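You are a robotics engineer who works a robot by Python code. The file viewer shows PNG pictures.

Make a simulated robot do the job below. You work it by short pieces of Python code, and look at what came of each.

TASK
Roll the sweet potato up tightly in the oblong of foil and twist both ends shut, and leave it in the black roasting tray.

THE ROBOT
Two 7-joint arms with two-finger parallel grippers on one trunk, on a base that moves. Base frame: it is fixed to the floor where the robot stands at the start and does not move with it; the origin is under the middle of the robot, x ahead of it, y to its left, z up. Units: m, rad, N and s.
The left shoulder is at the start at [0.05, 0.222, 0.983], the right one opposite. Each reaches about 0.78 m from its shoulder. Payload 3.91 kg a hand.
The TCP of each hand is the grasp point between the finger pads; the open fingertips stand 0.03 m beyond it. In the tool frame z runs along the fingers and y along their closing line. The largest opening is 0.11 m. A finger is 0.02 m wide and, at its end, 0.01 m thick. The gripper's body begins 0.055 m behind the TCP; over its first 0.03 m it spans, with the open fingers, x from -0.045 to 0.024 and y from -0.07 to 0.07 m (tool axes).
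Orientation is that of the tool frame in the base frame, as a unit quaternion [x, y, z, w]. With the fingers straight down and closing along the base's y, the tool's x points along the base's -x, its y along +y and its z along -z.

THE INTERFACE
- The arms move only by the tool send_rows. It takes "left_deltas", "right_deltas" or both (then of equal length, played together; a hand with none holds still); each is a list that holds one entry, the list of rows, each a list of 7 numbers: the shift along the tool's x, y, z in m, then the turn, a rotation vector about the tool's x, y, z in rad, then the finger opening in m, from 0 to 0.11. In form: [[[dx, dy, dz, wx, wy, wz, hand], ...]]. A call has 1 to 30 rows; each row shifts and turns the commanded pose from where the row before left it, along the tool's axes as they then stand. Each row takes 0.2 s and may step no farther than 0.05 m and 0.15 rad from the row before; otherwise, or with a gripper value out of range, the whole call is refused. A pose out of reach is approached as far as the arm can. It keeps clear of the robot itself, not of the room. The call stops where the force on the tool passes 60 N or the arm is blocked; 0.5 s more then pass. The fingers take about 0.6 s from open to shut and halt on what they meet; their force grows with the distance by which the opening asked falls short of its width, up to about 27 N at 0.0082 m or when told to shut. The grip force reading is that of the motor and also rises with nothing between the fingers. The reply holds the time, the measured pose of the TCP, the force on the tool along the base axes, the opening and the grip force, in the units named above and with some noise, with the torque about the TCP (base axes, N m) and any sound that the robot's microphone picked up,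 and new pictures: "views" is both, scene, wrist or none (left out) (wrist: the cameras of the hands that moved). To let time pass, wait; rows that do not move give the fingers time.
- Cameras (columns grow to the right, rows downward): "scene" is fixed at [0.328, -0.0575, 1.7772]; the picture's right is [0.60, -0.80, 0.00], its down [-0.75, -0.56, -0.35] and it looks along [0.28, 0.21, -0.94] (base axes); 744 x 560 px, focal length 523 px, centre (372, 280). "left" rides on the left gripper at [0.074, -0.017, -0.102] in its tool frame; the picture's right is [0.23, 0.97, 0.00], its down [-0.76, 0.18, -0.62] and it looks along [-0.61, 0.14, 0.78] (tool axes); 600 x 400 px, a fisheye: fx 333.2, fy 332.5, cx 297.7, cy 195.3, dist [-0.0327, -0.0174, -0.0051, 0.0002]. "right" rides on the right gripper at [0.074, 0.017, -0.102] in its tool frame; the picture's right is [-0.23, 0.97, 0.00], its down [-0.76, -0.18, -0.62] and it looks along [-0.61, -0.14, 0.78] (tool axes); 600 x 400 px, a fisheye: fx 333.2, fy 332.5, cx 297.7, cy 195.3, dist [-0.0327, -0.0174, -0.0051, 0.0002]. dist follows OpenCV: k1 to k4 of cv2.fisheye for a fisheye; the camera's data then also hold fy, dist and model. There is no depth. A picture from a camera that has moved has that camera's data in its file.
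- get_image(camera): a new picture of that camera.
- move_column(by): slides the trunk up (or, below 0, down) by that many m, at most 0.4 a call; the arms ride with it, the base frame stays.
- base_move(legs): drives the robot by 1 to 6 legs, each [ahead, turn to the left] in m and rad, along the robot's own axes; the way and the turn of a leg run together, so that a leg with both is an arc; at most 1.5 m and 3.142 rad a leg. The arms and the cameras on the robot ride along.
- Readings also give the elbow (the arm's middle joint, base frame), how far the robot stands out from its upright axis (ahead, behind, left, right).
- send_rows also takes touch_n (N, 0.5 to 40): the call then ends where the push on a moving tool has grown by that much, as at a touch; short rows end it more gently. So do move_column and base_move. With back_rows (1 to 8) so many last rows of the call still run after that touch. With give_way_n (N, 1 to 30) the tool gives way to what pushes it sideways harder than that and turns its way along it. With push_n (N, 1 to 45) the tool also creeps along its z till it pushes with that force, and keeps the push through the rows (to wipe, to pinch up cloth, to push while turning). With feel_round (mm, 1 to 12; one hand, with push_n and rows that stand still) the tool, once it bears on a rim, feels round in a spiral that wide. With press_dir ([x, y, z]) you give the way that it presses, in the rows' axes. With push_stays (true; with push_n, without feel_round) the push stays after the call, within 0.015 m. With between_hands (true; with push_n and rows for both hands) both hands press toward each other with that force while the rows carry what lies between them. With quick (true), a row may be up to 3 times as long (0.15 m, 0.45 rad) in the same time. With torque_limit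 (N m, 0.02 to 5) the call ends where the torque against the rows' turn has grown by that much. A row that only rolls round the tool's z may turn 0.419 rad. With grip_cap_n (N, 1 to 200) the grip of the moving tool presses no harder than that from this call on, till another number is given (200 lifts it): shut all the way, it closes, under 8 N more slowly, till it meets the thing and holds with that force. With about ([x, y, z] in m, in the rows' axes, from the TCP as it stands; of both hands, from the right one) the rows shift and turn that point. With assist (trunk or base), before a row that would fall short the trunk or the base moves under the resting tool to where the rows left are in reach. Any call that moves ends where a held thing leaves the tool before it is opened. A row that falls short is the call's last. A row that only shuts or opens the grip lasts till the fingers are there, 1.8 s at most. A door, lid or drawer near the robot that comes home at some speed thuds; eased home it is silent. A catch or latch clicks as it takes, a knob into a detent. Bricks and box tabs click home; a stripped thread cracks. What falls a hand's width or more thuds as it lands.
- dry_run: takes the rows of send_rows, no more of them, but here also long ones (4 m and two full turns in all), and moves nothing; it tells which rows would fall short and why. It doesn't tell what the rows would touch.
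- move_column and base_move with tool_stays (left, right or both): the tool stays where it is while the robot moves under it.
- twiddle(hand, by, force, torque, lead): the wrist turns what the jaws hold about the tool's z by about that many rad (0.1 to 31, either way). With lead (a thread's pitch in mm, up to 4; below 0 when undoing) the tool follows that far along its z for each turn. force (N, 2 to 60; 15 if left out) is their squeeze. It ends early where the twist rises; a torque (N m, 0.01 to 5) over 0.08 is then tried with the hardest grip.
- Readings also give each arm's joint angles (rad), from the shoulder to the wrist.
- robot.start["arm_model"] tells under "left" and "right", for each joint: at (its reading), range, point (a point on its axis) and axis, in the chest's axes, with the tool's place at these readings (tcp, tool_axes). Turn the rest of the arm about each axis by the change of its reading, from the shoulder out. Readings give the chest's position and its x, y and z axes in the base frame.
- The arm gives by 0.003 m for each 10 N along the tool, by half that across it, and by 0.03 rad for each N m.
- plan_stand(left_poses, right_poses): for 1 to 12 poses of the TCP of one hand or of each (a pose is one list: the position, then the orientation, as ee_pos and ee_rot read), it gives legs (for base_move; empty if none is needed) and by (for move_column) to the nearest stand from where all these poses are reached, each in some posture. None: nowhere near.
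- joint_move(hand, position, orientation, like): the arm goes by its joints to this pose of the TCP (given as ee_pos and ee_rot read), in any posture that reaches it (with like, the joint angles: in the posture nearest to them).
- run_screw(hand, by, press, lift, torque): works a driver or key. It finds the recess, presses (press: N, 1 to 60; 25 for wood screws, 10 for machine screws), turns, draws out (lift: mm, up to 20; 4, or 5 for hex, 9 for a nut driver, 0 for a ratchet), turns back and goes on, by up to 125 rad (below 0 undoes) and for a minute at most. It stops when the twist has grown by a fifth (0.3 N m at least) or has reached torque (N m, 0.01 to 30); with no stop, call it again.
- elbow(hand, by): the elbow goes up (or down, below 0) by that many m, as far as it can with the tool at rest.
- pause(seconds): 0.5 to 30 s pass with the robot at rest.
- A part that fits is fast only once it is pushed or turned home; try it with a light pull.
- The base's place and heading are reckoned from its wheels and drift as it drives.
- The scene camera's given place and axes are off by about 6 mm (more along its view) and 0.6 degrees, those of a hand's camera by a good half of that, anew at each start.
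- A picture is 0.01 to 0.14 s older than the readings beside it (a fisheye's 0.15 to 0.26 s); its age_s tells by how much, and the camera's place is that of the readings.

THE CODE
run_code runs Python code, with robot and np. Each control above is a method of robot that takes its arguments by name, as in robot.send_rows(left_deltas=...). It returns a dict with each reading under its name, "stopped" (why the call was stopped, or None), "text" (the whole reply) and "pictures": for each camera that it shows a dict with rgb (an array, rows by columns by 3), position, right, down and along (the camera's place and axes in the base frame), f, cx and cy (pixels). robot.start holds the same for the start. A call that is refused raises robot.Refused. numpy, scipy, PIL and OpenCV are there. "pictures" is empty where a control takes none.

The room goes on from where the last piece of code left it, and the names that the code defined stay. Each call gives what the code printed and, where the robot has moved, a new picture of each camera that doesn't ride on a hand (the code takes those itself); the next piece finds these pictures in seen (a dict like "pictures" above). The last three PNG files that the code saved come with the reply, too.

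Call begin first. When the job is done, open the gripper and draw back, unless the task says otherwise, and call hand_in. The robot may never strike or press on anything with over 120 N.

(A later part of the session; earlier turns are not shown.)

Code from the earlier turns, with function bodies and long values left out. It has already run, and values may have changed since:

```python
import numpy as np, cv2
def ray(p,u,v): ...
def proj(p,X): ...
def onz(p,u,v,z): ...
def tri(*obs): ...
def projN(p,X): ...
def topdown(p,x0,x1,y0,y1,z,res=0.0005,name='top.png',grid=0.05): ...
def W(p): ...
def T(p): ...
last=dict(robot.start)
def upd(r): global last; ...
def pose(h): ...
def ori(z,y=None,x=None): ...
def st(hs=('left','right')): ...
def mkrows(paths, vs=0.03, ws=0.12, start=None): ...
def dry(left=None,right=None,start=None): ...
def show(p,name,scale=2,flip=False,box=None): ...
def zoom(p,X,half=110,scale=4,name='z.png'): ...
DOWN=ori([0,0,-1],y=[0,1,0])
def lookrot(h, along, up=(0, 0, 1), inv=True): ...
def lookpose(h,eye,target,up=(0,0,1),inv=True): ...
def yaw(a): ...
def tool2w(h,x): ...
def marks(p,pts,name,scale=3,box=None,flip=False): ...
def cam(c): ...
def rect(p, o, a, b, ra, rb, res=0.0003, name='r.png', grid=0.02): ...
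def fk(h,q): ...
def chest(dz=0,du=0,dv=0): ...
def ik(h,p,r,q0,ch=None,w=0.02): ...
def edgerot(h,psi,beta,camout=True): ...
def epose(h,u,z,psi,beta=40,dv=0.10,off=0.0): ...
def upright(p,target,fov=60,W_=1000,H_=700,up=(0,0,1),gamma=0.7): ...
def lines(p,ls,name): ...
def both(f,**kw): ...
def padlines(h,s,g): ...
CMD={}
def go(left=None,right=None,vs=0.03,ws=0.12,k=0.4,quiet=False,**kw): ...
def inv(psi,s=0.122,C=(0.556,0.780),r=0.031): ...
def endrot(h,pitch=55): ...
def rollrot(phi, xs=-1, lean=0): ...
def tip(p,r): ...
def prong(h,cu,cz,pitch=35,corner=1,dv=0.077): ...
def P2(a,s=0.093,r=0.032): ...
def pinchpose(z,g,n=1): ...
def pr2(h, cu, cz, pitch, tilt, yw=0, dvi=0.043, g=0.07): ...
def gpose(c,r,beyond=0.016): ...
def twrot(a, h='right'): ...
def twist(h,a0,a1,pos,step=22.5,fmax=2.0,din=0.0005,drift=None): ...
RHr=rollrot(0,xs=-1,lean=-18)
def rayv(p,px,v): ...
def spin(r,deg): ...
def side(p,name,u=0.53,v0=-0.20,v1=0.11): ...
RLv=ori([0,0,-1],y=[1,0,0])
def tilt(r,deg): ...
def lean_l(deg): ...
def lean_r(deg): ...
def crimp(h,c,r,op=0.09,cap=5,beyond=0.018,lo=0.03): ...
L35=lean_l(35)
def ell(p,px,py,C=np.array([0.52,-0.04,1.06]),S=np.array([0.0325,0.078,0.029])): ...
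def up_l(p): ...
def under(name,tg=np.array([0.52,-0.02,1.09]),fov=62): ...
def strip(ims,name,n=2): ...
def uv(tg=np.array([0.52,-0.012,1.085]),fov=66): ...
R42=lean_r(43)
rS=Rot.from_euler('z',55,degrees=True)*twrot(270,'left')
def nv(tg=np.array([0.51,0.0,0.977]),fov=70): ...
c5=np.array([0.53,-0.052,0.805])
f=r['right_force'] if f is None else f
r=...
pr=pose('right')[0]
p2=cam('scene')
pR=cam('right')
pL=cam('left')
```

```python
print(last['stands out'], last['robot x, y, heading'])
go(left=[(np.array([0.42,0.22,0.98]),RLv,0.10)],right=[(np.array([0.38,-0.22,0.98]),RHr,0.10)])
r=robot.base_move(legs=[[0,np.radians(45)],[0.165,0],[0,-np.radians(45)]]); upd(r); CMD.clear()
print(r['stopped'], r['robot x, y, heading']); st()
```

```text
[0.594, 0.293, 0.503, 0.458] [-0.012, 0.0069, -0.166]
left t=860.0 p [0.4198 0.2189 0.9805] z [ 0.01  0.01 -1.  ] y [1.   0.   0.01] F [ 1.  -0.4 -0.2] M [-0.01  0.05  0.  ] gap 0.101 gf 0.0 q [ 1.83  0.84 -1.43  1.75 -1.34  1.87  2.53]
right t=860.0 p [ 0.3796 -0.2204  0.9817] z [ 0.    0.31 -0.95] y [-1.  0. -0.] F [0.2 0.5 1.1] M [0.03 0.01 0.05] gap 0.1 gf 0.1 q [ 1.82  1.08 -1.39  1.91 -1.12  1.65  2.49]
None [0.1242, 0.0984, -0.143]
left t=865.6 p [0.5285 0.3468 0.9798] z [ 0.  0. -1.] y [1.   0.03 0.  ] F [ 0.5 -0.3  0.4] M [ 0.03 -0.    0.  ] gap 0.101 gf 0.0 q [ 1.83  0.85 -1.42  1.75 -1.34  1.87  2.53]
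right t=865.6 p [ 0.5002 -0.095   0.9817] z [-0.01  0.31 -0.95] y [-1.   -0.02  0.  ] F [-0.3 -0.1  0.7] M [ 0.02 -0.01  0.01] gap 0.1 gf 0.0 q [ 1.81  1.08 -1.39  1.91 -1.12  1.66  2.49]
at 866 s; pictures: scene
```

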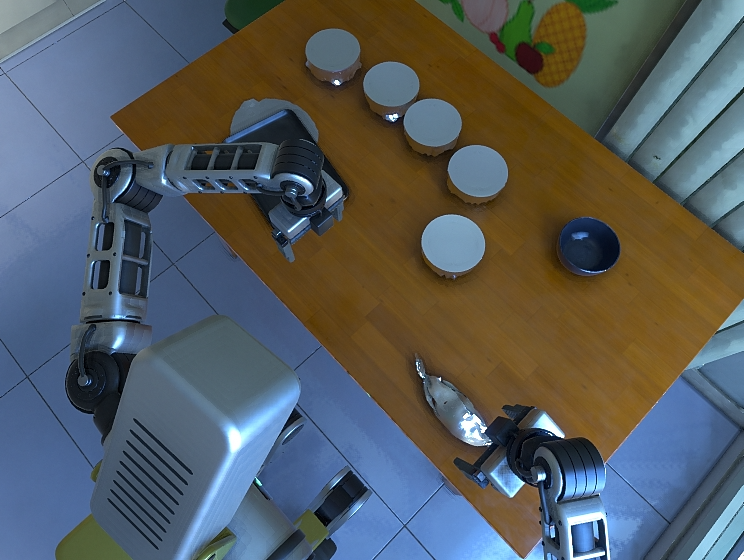

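```python
DT=tilt(DOWN,-8)
wp=[(np.array([0.52,0.50,0.98]),DOWN,0.11),(np.array([0.55,0.61,0.96]),DT,0.11)]
d=dry(left=wp)
if 'short' not in d['text']:
    go(left=wp)
    pT1=cam('left'); show(pT1,'l.png'); topdown(pT1,0.48,0.80,0.40,0.82,0.755,0.0004,'t.png',0.02)
```

```text
left hand would fall short: row 2, 3 (row 2: joint 3, 7 at its end (1 is at the shoulder); short by 0.056 m and 0.576 rad; another posture of the arm reaches the last pose; with assist the robot looks for a place from which the rows are in reach)
at 866 s; pictures: scene
```

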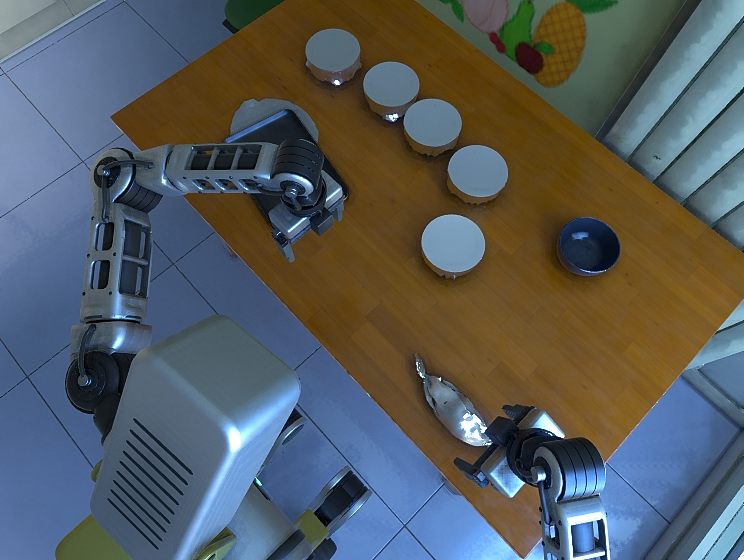

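```python
RLw=ori([0,0,-1],y=[-1,0,0])
wp=[(np.array([0.55,0.40,0.98]),spin(RLv,-60),0.11),(None,spin(RLv,-120),None),(np.array([0.61,0.48,0.97]),RLw,0.11)]
d=dry(left=wp)
if 'short' not in d['text']:
    go(left=wp)
    pT1=cam('left'); show(pT1,'l.png'); topdown(pT1,0.48,0.80,0.40,0.82,0.755,0.0004,'t.png',0.02)
```

```text
left hand would fall short: row 2, 3, 4, 5, 6 (row 2: joint 3, 7 at its end (1 is at the shoulder); short by 0.005 m and 0.087 rad; another posture of the arm reaches the last pose; with assist the robot looks for a place from which the rows are in reach)
at 866 s; pictures: scene
```

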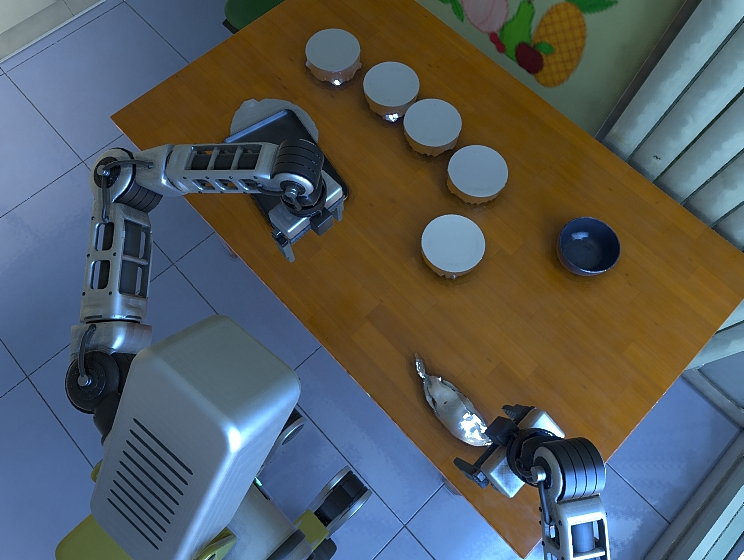

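```python
wp=[(np.array([0.55,0.40,0.98]),spin(RLv,60),0.11),(None,spin(RLv,120),None),(np.array([0.61,0.48,0.97]),RLw,0.11)]
d=dry(left=wp)
if 'short' not in d['text']:
    go(left=wp)
    pT1=cam('left'); show(pT1,'l.png'); topdown(pT1,0.48,0.80,0.40,0.82,0.755,0.0004,'t.png',0.02)
```

```text
every row is in reach
left t=871.4 p [0.6098 0.4793 0.9716] z [-0.01 -0.   -1.  ] y [-1.    0.    0.01] F [0.4 0.4 0.9] M [-0.02 -0.02 -0.01] gap 0.1095 gf 0.1 q [ 1.8   0.86 -1.48  1.23 -1.51  1.88 -1.22]
at 871 s; pictures: scene, l.png, t.png
```

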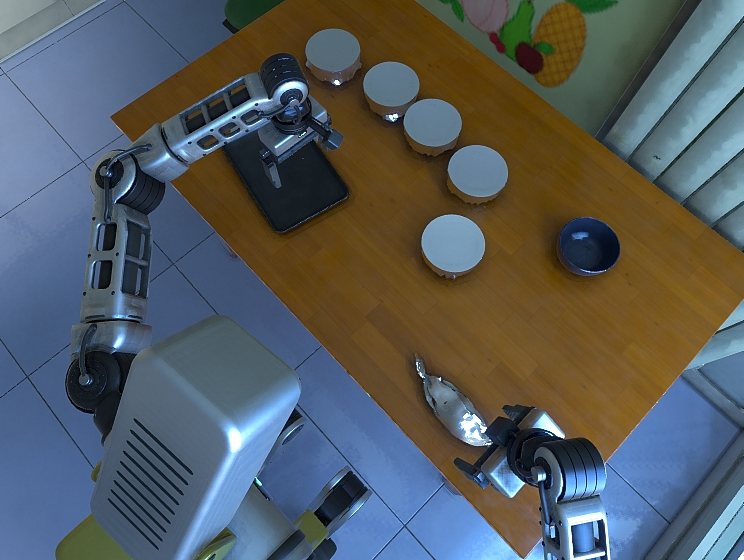

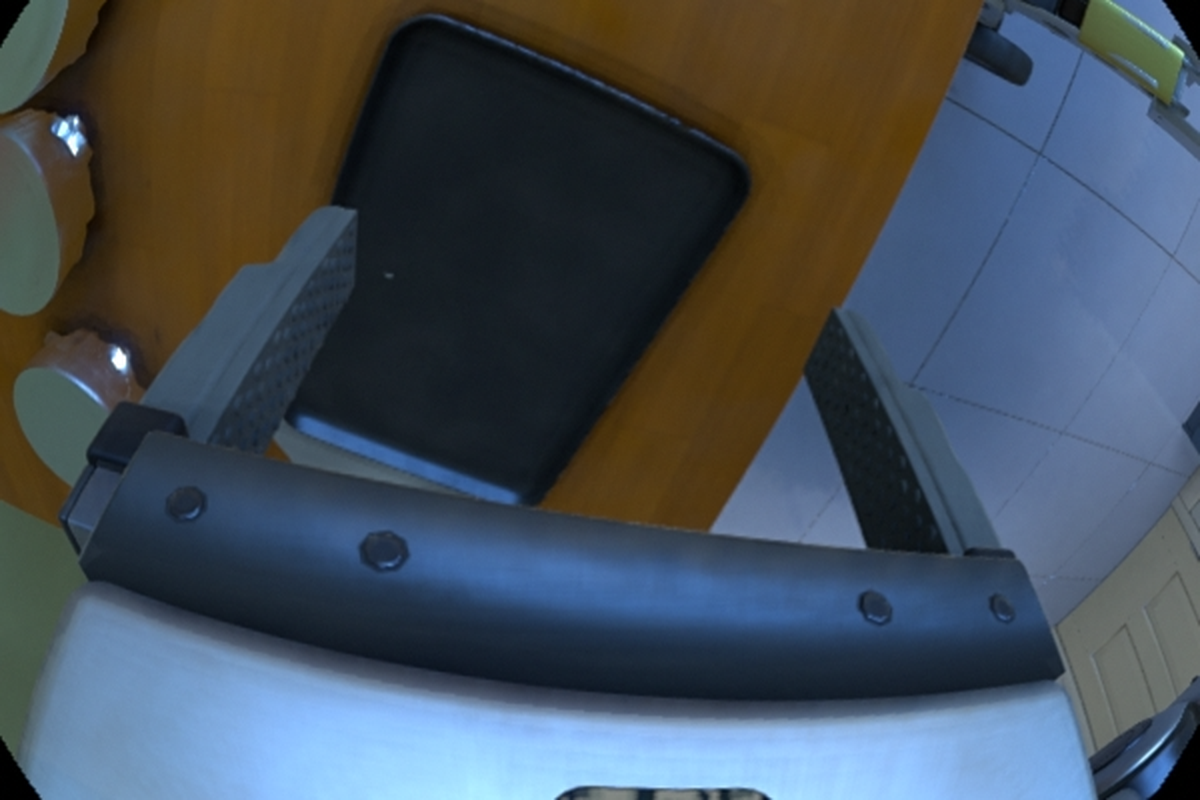

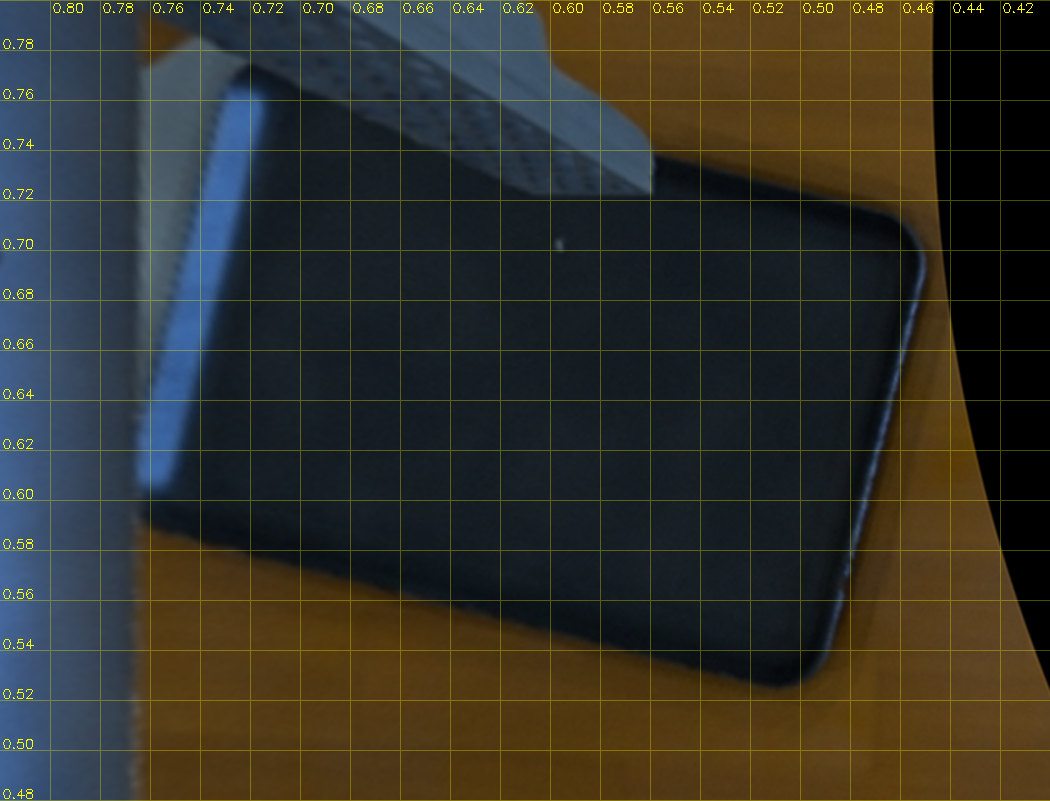

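```python
go(left=[(np.array([0.63,0.57,0.93]),RLw,0.11)])
pT2=cam('left'); topdown(pT2,0.48,0.80,0.40,0.82,0.755,0.0004,'t2.png',0.02)
go(right=[(np.array([0.42,-0.28,0.98]),RHr,0.10)],left=[(np.array([0.55,0.40,0.97]),RLw,0.11)])
go(left=[(np.array([0.53,-0.05,0.92]),RLw,0.11)])
pP=cam('left'); topdown(pP,0.45,0.62,-0.22,0.14,0.78,0.0003,'t.png',0.02)
```

```text
left t=872.6 p [0.6297 0.5698 0.9299] z [ 0. -0. -1.] y [-1.  0. -0.] F [ 0.2 -0.1  0.4] M [0.03 0.01 0.02] gap 0.1095 gf 0.1 q [ 1.74  0.88 -1.5   0.94 -1.6   1.78 -1.53]
left t=874.4 p [0.5511 0.4003 0.969 ] z [-0. -0. -1.] y [-1.  0.  0.] F [-0.1 -0.7  0.3] M [-0.01  0.05  0.01] gap 0.1095 gf 0.1 q [ 1.81  0.92 -1.44  1.65 -1.4   1.87 -0.83]
right t=874.4 p [ 0.4182 -0.2784  0.9809] z [ 0.    0.31 -0.95] y [-1. -0. -0.] F [-0.9  0.6  0.9] M [ 0.03  0.01 -0.01] gap 0.1 gf 0.0 q [ 1.78  1.62 -1.3   1.89 -1.09  1.91  2.02]
left t=878.1 p [ 0.5298 -0.0465  0.92  ] z [-0. -0. -1.] y [-1.  0.  0.] F [ 0.7 -0.7 -0.1] M [0.   0.   0.01] gap 0.1095 gf 0.0 q [ 1.78 -0.38 -1.52  0.86 -1.4   1.67 -0.34]
at 878 s; pictures: scene, t2.png, t.png
```

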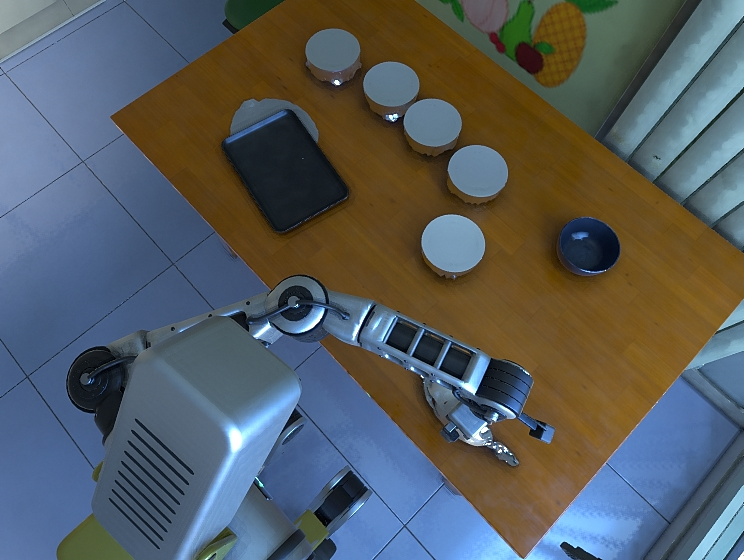

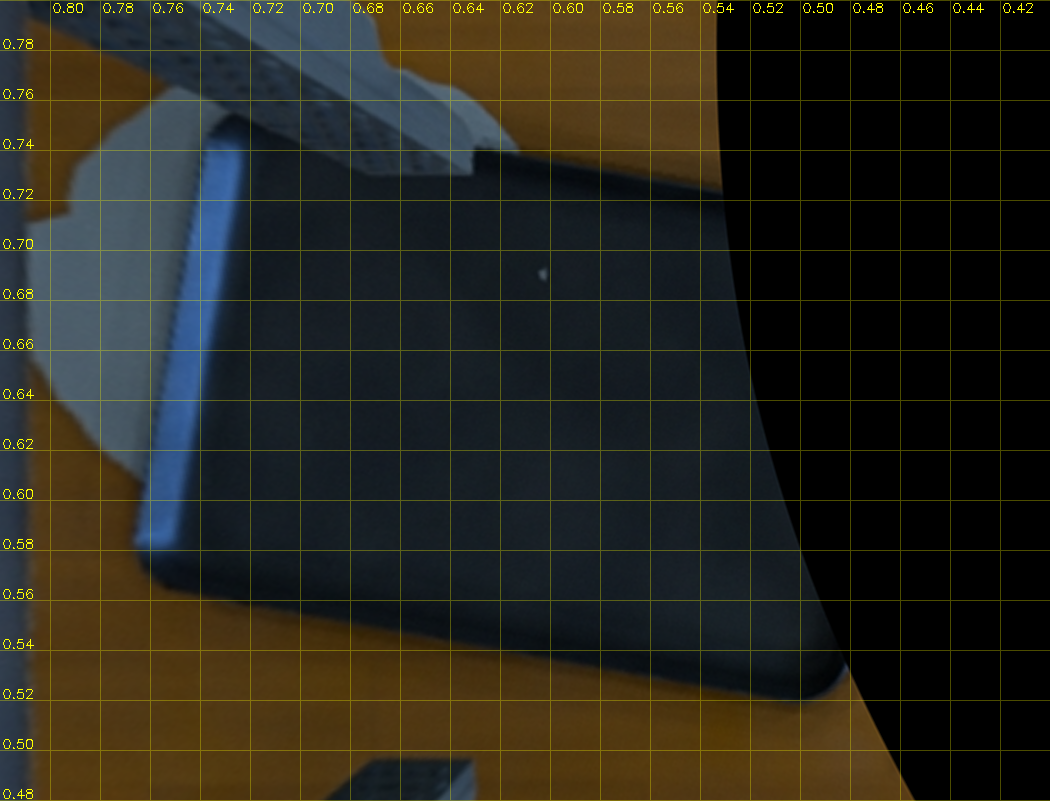

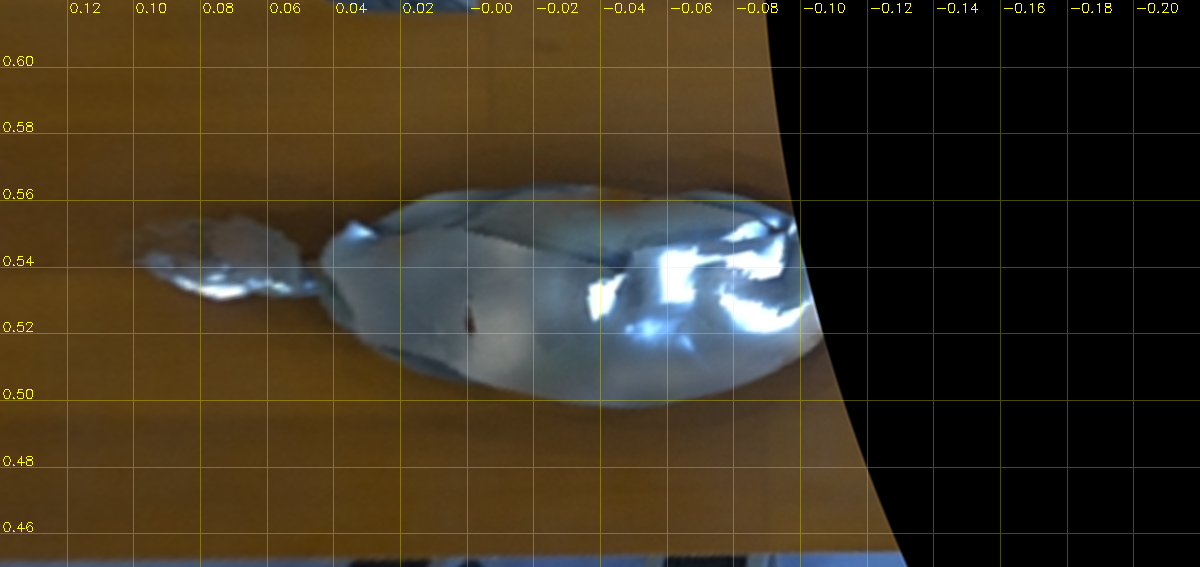

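```python
c=np.array([0.532,-0.044,0.779])
tp=gpose(c,RLw,0.016)[0]
go(left=[(tp+np.array([0,0,0.05]),RLw,0.095),(tp,RLw,0.095,6)],vs=0.02)
go(left=[(None,None,0.072,4),(None,None,0.05,6),(None,None,0.05,3)],grip_cap_n=13)
cL=np.array([0.54,0.10,0.98])
go(left=[(tp+np.array([0,0,0.06]),RLw,0.05,6),(gpose(cL,RLw,0.016)[0],RLw,0.05)],vs=0.02)
wp=[(np.array([0.50,-0.20,0.96]),twrot(180,'right'),0.11),(np.array([0.54,-0.10,0.975]),twrot(180,'right'),0.11)]
print(twrot(180,'right').as_matrix().round(2))
d=dry(right=wp)
```

```text
left t=880.4 p [ 0.5331 -0.045   0.7941] z [-0.  0. -1.] y [-1.  0.  0.] F [ 0.1 -0.9  0.1] M [-0.01  0.02  0.04] gap 0.0953 gf 0.1 q [ 1.55 -0.36 -1.69  0.91 -1.52  1.47 -0.32]
left t=884.0 p [ 0.5334 -0.0453  0.7945] z [ 0.  0. -1.] y [-1.  0. -0.] F [-0.1  0.4  0.2] M [-0.02 -0.    0.02] gap 0.0655 gf 12.8 q [ 1.55 -0.36 -1.69  0.91 -1.52  1.47 -0.32]
left t=888.0 p [0.5398 0.0997 0.9957] z [-0. -0. -1.] y [-1.  0.  0.] F [ 1.  -0.2 -1.7] M [-0.03 -0.01  0.  ] gap 0.0654 gf 12.5 q [ 1.88  0.11 -1.44  1.33 -1.3   1.8  -0.33]
[[ 0. -1.  0.]
 [ 0.  0.  1.]
 [-1. -0.  0.]]
every row is in reach
at 888 s; pictures: scene
```

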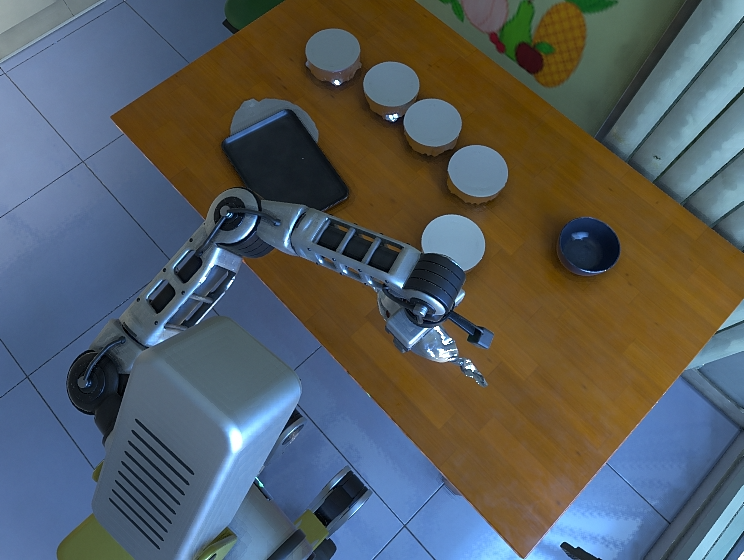

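```python
go(right=wp)
pR=cam('right'); lines(upright(pR,np.array([0.54,0.03,0.975]),50),[],'r0.png')
def up_r(p): return ori([0,np.cos(np.radians(p)),np.sin(np.radians(p))],y=[-1,0,0])
go(left=[(gpose(np.array([0.54,0.10,1.07]),RLw,0.016)[0],RLw,0.05,6)],vs=0.02)
wp=[(np.array([0.54,-0.03,0.975]),up_r(30),0.11),(np.array([0.54,0.05,0.99]),up_r(45),0.11)]
d=dry(right=wp)
if 'short' not in d['text']:
    go(right=wp); print(T(np.array(last['right_elbow'])))
    pR=cam('right'); uU=upright(pR,np.array([0.54,0.09,1.06]),70,up=(1,0,0)); lines(uU,[],'r.png')
```

```text
right t=891.5 p [ 0.539  -0.0991  0.9756] z [-0.  1.  0.] y [-1. -0.  0.] F [-0.   0.6  0.7] M [-0.01 -0.02 -0.02] gap 0.1091 gf 0.0 q [ 1.42  1.28 -1.56  1.66  0.    1.18  1.43]
left t=893.3 p [0.5398 0.1009 1.0851] z [-0. -0. -1.] y [-1.  0.  0.] F [-0.5 -1.5 -1.7] M [-0.04 -0.01 -0.01] gap 0.0654 gf 12.2 q [ 2.13  0.04 -1.55  1.11 -1.08  1.85 -0.46]
every row is in reach
right t=895.4 p [0.5401 0.0483 0.9922] z [-0.    0.71  0.71] y [-1.  0. -0.] F [-0.7  0.2 -0.5] M [-0.02  0.04 -0.01] gap 0.1091 gf 0.1 q [ 1.01  0.8  -1.39  1.7   0.66  1.12  0.72]
[ 0.3548 -0.3023  0.9126]
at 895 s; pictures: scene, r0.png, r.png
```

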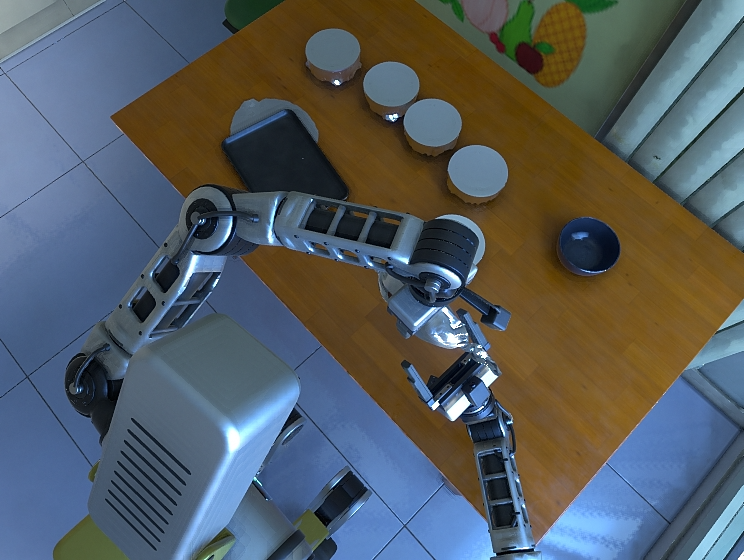

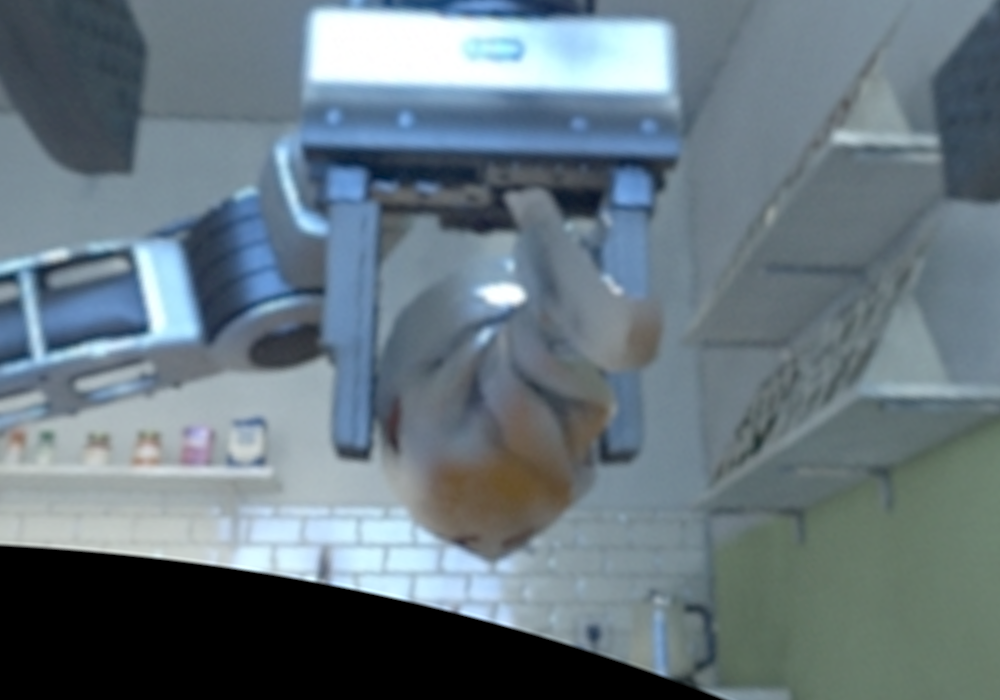

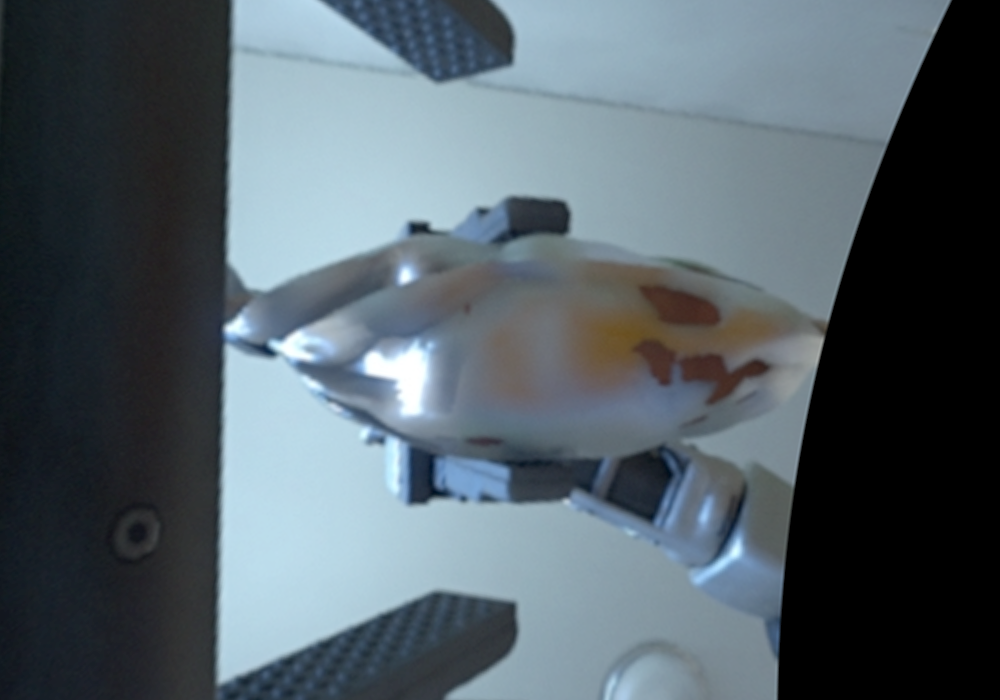

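```python
go(right=[(np.array([0.54,-0.04,0.97]),up_r(25),0.10),(np.array([0.54,-0.11,0.96]),twrot(180,'right'),0.10)],vs=0.025)
cL=np.array([0.54,0.10,0.96])
go(left=[(gpose(cL,RLw,0.016)[0],RLw,0.05,8)],vs=0.02)
go(right=[(np.array([0.54,-0.095,0.958]),twrot(140,'right'),0.08)])
tg=np.array([0.545,-0.005,0.955])
pA=cam('right'); uA=upright(pA,tg,45); lines(uA,[],'r0.png')
go(right=[(None,twrot(95,'right'),0.08),(None,twrot(50,'right'),0.08)])
pB=cam('right'); uB=upright(pB,tg,45); lines(uB,[],'r1.png')
go(right=[(None,twrot(0,'right'),0.08),(None,twrot(-35,'right'),0.08)])
pC=cam('right'); uC=upright(pC,tg,45); lines(uC,[],'r2.png')
```

```text
right t=897.9 p [ 0.5403 -0.1094  0.958 ] z [0. 1. 0.] y [-1.  0.  0.] F [-0.4 -1.2  0.7] M [-0.02 -0.02  0.02] gap 0.0999 gf 0.1 q [ 1.36  1.29 -1.54  1.62 -0.    1.21  1.4 ]
left t=899.9 p [0.5391 0.0999 0.9745] z [ 0.  0. -1.] y [-1.  0.  0.] F [-0.7 -0.6 -1.6] M [-0.01 -0.   -0.01] gap 0.0654 gf 12.1 q [ 1.96  0.13 -1.63  1.39 -1.19  1.63 -0.34]
right t=902.2 p [ 0.5405 -0.0942  0.9589] z [-0.  1. -0.] y [-0.77 -0.   -0.64] F [-0.   0.7  0. ] M [ 0.03  0.02 -0.03] gap 0.08 gf 0.0 q [ 1.32  1.26 -1.5   1.65 -0.02  1.16  0.71]
right t=905.5 p [ 0.5406 -0.0944  0.9582] z [-0.  1.  0.] y [ 0.65  0.   -0.76] F [ 0.8 -0.1 -0.1] M [ 0.01 -0.02  0.  ] gap 0.08 gf 0.0 q [ 1.13  1.25 -1.26  1.65 -0.1   1.17 -0.8 ]
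right t=908.8 p [ 0.5401 -0.094   0.9584] z [0. 1. 0.] y [ 0.82 -0.    0.57] F [ 0.8 -0.4 -0.6] M [-0.    0.02  0.02] gap 0.08 gf 0.1 q [ 0.91  1.22 -0.98  1.66 -0.21  1.18 -2.2 ]
at 909 s; pictures: scene, r0.png, r1.png, r2.png
```

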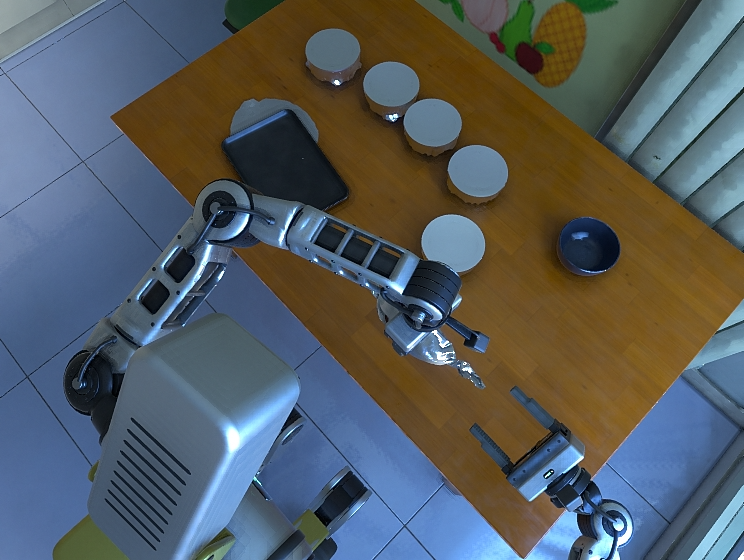

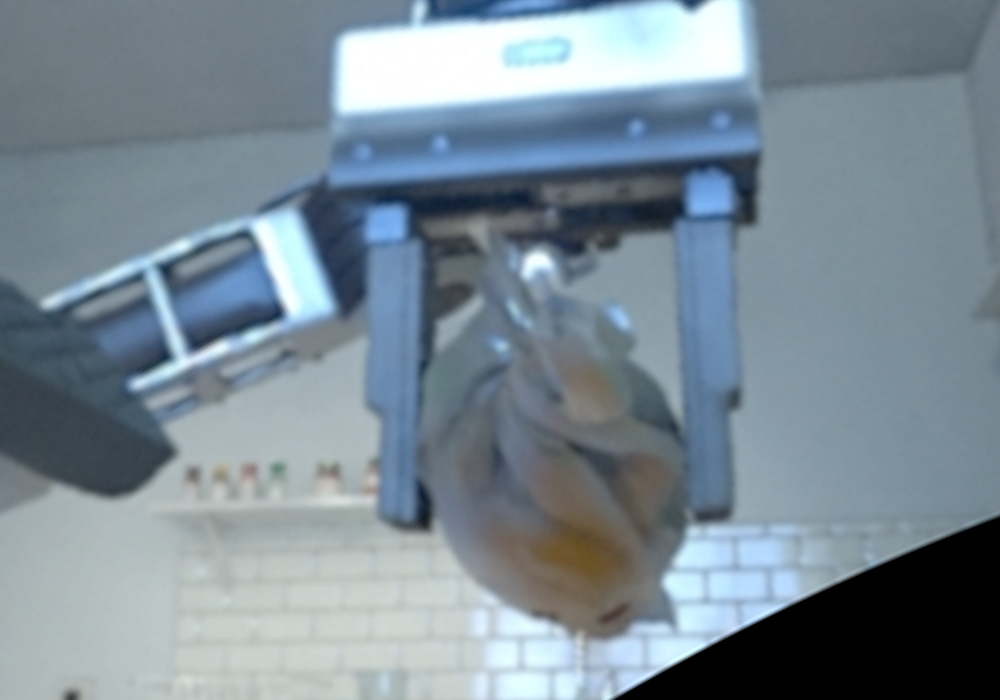

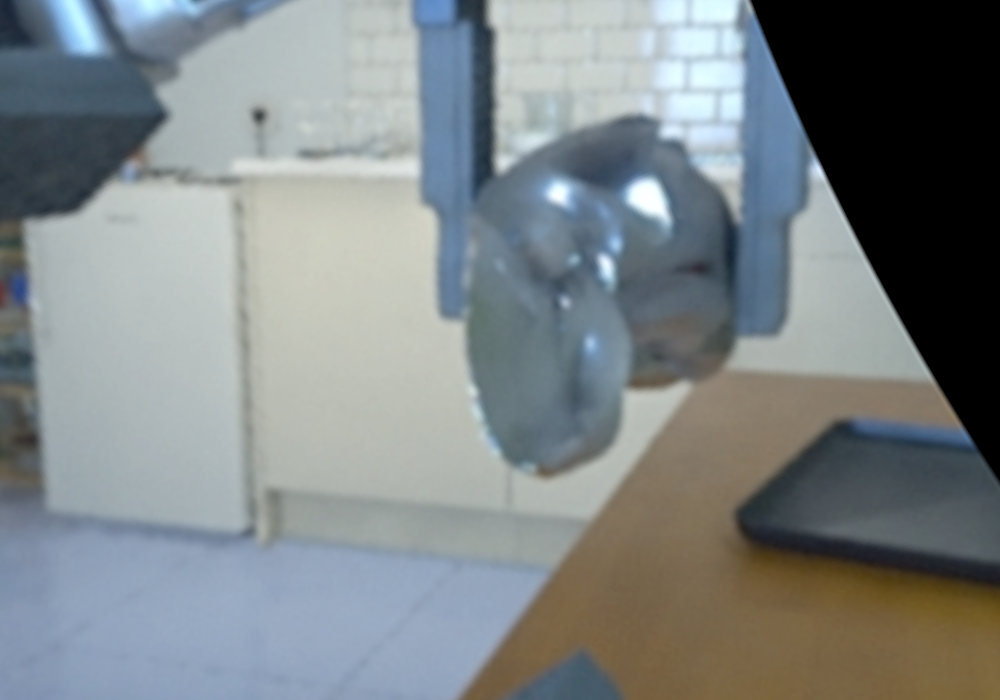

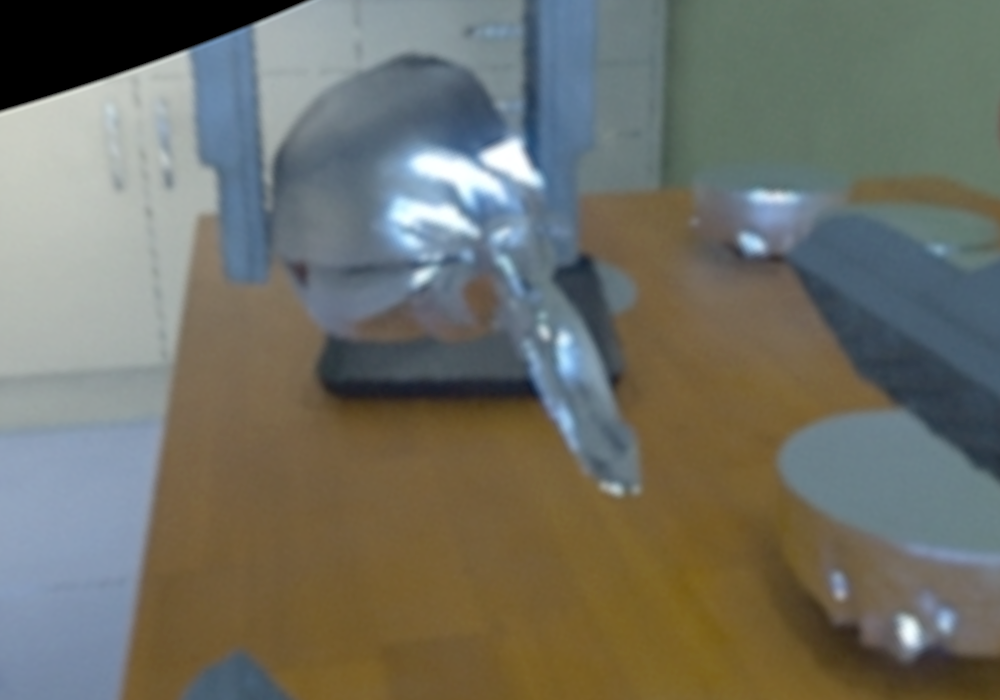

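```python
print(tri((uA,605,420),(uB,545,472),(uC,625,490)))
print(tri((uA,475,222),(uB,472,215),(uC,497,255)))
print(tri((uB,535,360),(uC,568,385)))
p2=cam('scene'); topdown(p2,0.48,0.60,-0.12,0.10,0.955,0.0002,'t.png',0.02)
```

```text
(array([ 0.5614, -0.0248,  0.9384]), [array([-17.6,  -9.9]), array([16.8, 17.3]), array([-1.8, -7.1])])
(array([ 0.5427, -0.0132,  0.9756]), [array([ 2.8, -4.3]), array([-2.4, 14.3]), array([ -1.9, -10.5])])
(array([ 0.5542, -0.0176,  0.9547]), [array([-4.5,  9.9]), array([  2.9, -10. ])])
at 909 s; pictures: t.png
```

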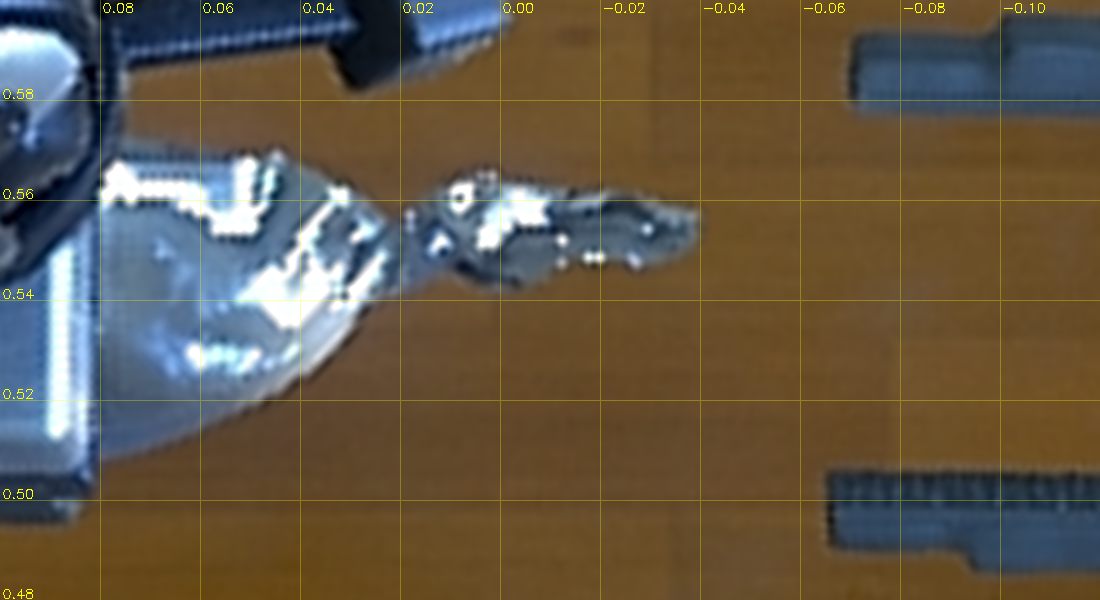

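```python
pos=np.array([0.552,-0.032,0.955])
go(right=[(np.array([0.552,-0.09,0.955]),twrot(-25,'right'),0.06),(pos,None,0.06,6),(None,None,0.02,4),(None,None,0.0,3),(None,None,0.0,3)],grip_cap_n=25)
pR=cam('right'); lines(upright(pR,np.array([0.545,0.02,0.955]),55),[],'r0.png')
pos,a=twist('right',-25,120,pos,step=21,din=0.0004,drift=np.array([-0.003,0,0.002]))
go(right=[(None,None,0.07,6),(np.array([0.549,-0.09,0.957]),None,0.07,5)])
pR=cam('right'); lines(upright(pR,np.array([0.545,0.02,0.955]),45),[],'r1.png')
p2=cam('scene'); topdown(p2,0.48,0.60,-0.12,0.10,0.955,0.0002,'t.png',0.02)
```

```text
right t=914.2 p [ 0.5514 -0.0327  0.9553] z [-0.  1. -0.] y [0.91 0.   0.42] F [ 0.9 -0.9 -0.6] M [0.06 0.03 0.02] gap 0.0018 gf 25.9 q [ 0.96  1.09 -1.    1.71 -0.3   1.02 -1.96]
a -4 v -0.0316 pull 0.9 F [ 0.   0.9 -0.2] M [-0.007 -0.021  0.03 ] gap 0.0018 j7 -1.62
a 16 v -0.0312 pull 0.4 F [0.8 0.4 0.2] M [-0.034 -0.036 -0.01 ] gap 0.0018 j7 -1.30
a 37 v -0.0308 pull -0.2 F [ 0.  -0.2 -0.4] M [-0.003  0.02   0.03 ] gap 0.0018 j7 -0.96
a 58 v -0.0304 pull 0.6 F [-0.5  0.6  0.5] M [-0.003  0.02   0.04 ] gap 0.0018 j7 -0.65
a 79 v -0.0300 pull -0.1 F [-0.4 -0.1  0.3] M [-0.01  -0.002  0.05 ] gap 0.0018 j7 -0.30
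a 99 v -0.0296 pull 0.6 F [-0.3  0.6 -0.7] M [0.   0.   0.04] gap 0.0018 j7 0.04
a 120 v -0.0292 pull -0.5 F [ 0.7 -0.5  0. ] M [ 0.015 -0.028  0.02 ] gap 0.0018 j7 0.36
right t=935.2 p [ 0.548  -0.0897  0.9566] z [-0.  1.  0.] y [-0.5   0.   -0.87] F [-0.1  0.4  0.2] M [ 0.01 -0.05  0.01] gap 0.0699 gf 0.1 q [ 1.34  1.24 -1.5   1.63 -0.02  1.16  0.36]
at 935 s; pictures: scene, r0.png, r1.png, t.png
```

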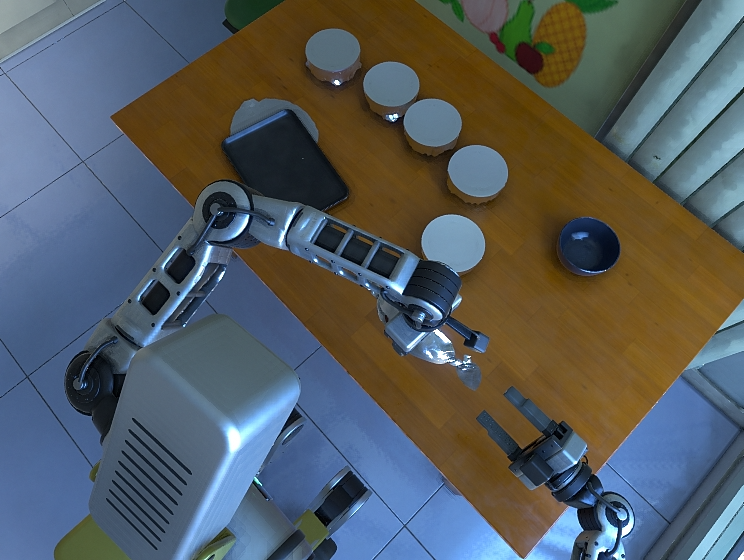

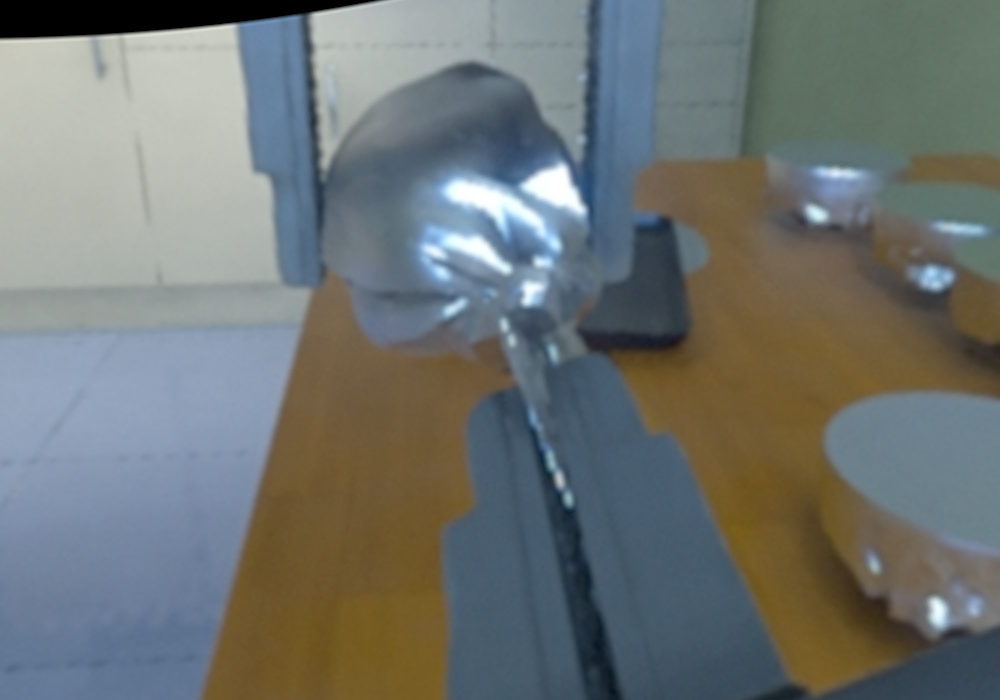

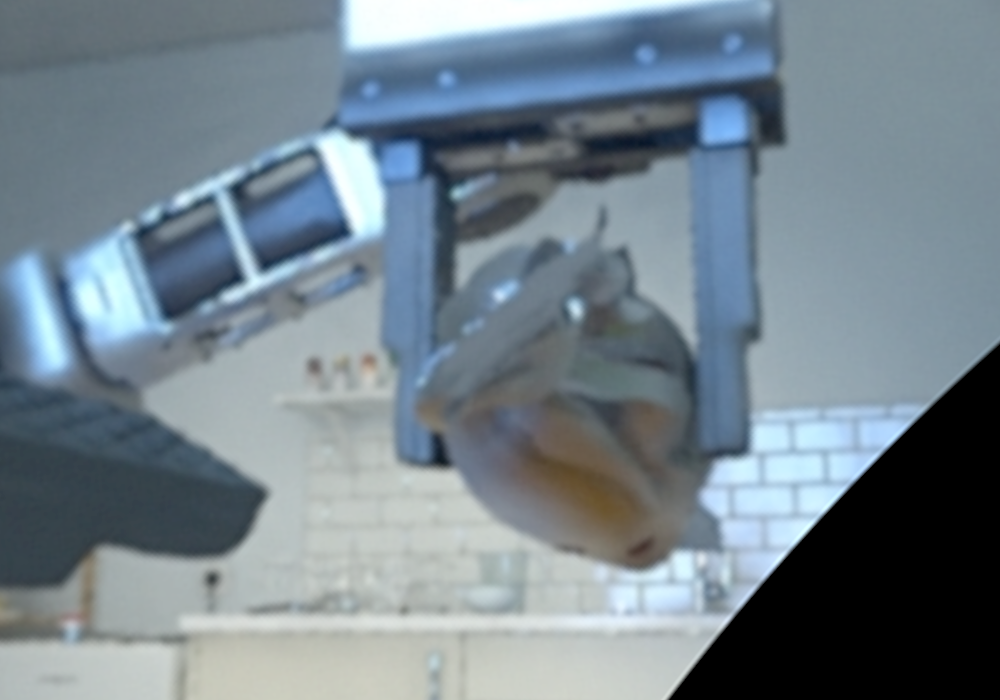

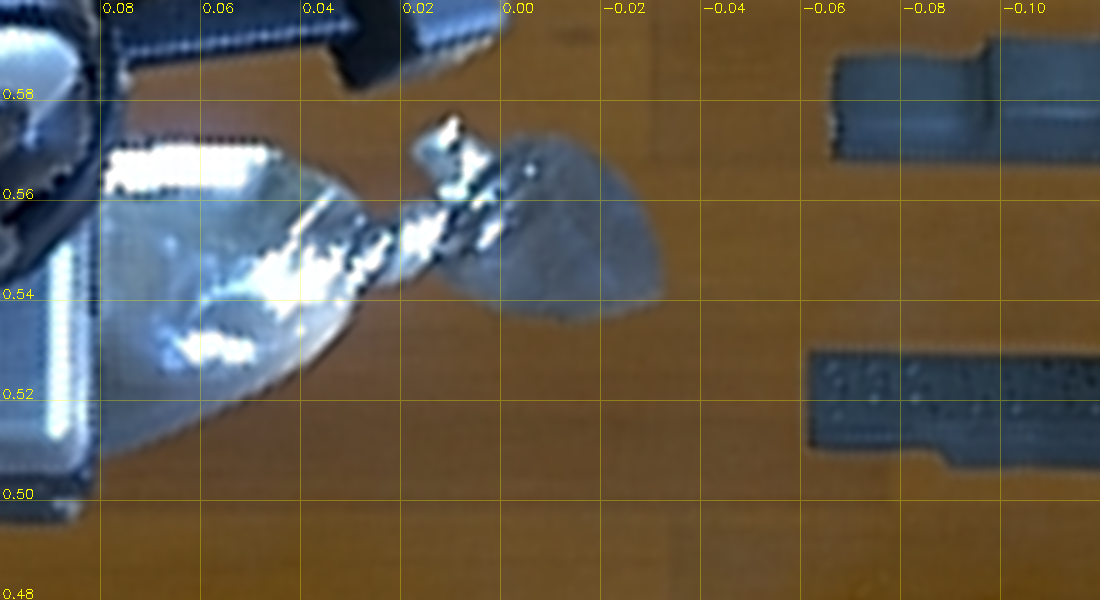

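```python
go(right=[(np.array([0.545,-0.135,0.957]),twrot(180,'right'),0.08)])
tpL=gpose(cL,RLw,0.016)[0]
wp=[(tpL,spin(RLw,-60),0.05),(None,spin(RLw,-120),None),(None,spin(RLw,-180),None)]
d=dry(left=wp)
if 'short' not in d['text']:
    go(left=wp,ws=0.09)
    go(right=[(np.array([0.535,-0.095,0.957]),twrot(180,'right'),0.08)])
    tg=np.array([0.53,0.0,0.955])
    pA=cam('right'); uA=upright(pA,tg,45); lines(uA,[],'r0.png')
    go(right=[(None,twrot(225,'right'),0.08),(None,twrot(265,'right'),0.08)])
    pB=cam('right'); uB=upright(pB,tg,45); lines(uB,[],'r1.png')
    p2=cam('scene'); topdown(p2,0.48,0.60,-0.12,0.10,0.955,0.0002,'t.png',0.02)
```

```text
right t=937.6 p [ 0.5454 -0.1345  0.9579] z [ 0.  1. -0.] y [-1.  0.  0.] F [-0.   0.2 -0.4] M [ 0.   -0.01 -0.01] gap 0.08 gf 0.1 q [ 1.42  1.29 -1.61  1.54  0.01  1.3   1.38]
every row is in reach
left t=945.8 p [0.5379 0.1002 0.9731] z [ 0.   -0.01 -1.  ] y [1. 0. 0.] F [ 0.2 -0.5 -2. ] M [ 0.03 -0.    0.  ] gap 0.0651 gf 11.6 q [ 2.28  0.04 -2.07  1.39 -0.77  1.35  2.62]
right t=946.8 p [ 0.535  -0.0953  0.9552] z [ 0.  1. -0.] y [-1.  0.  0.] F [-1.1  0.8 -0.2] M [-0.03  0.01  0.02] gap 0.08 gf 0.0 q [ 1.45  1.29 -1.64  1.68  0.03  1.15  1.37]
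right t=950.6 p [ 0.5352 -0.0954  0.9572] z [ 0.  1. -0.] y [-0.08  0.    1.  ] F [-0.5 -1.   1. ] M [ 0.04 -0.   -0.01] gap 0.08 gf 0.1 q [ 1.62  1.28 -1.86  1.68  0.09  1.16  2.79]
at 952 s; pictures: scene, r0.png, r1.png, t.png
```

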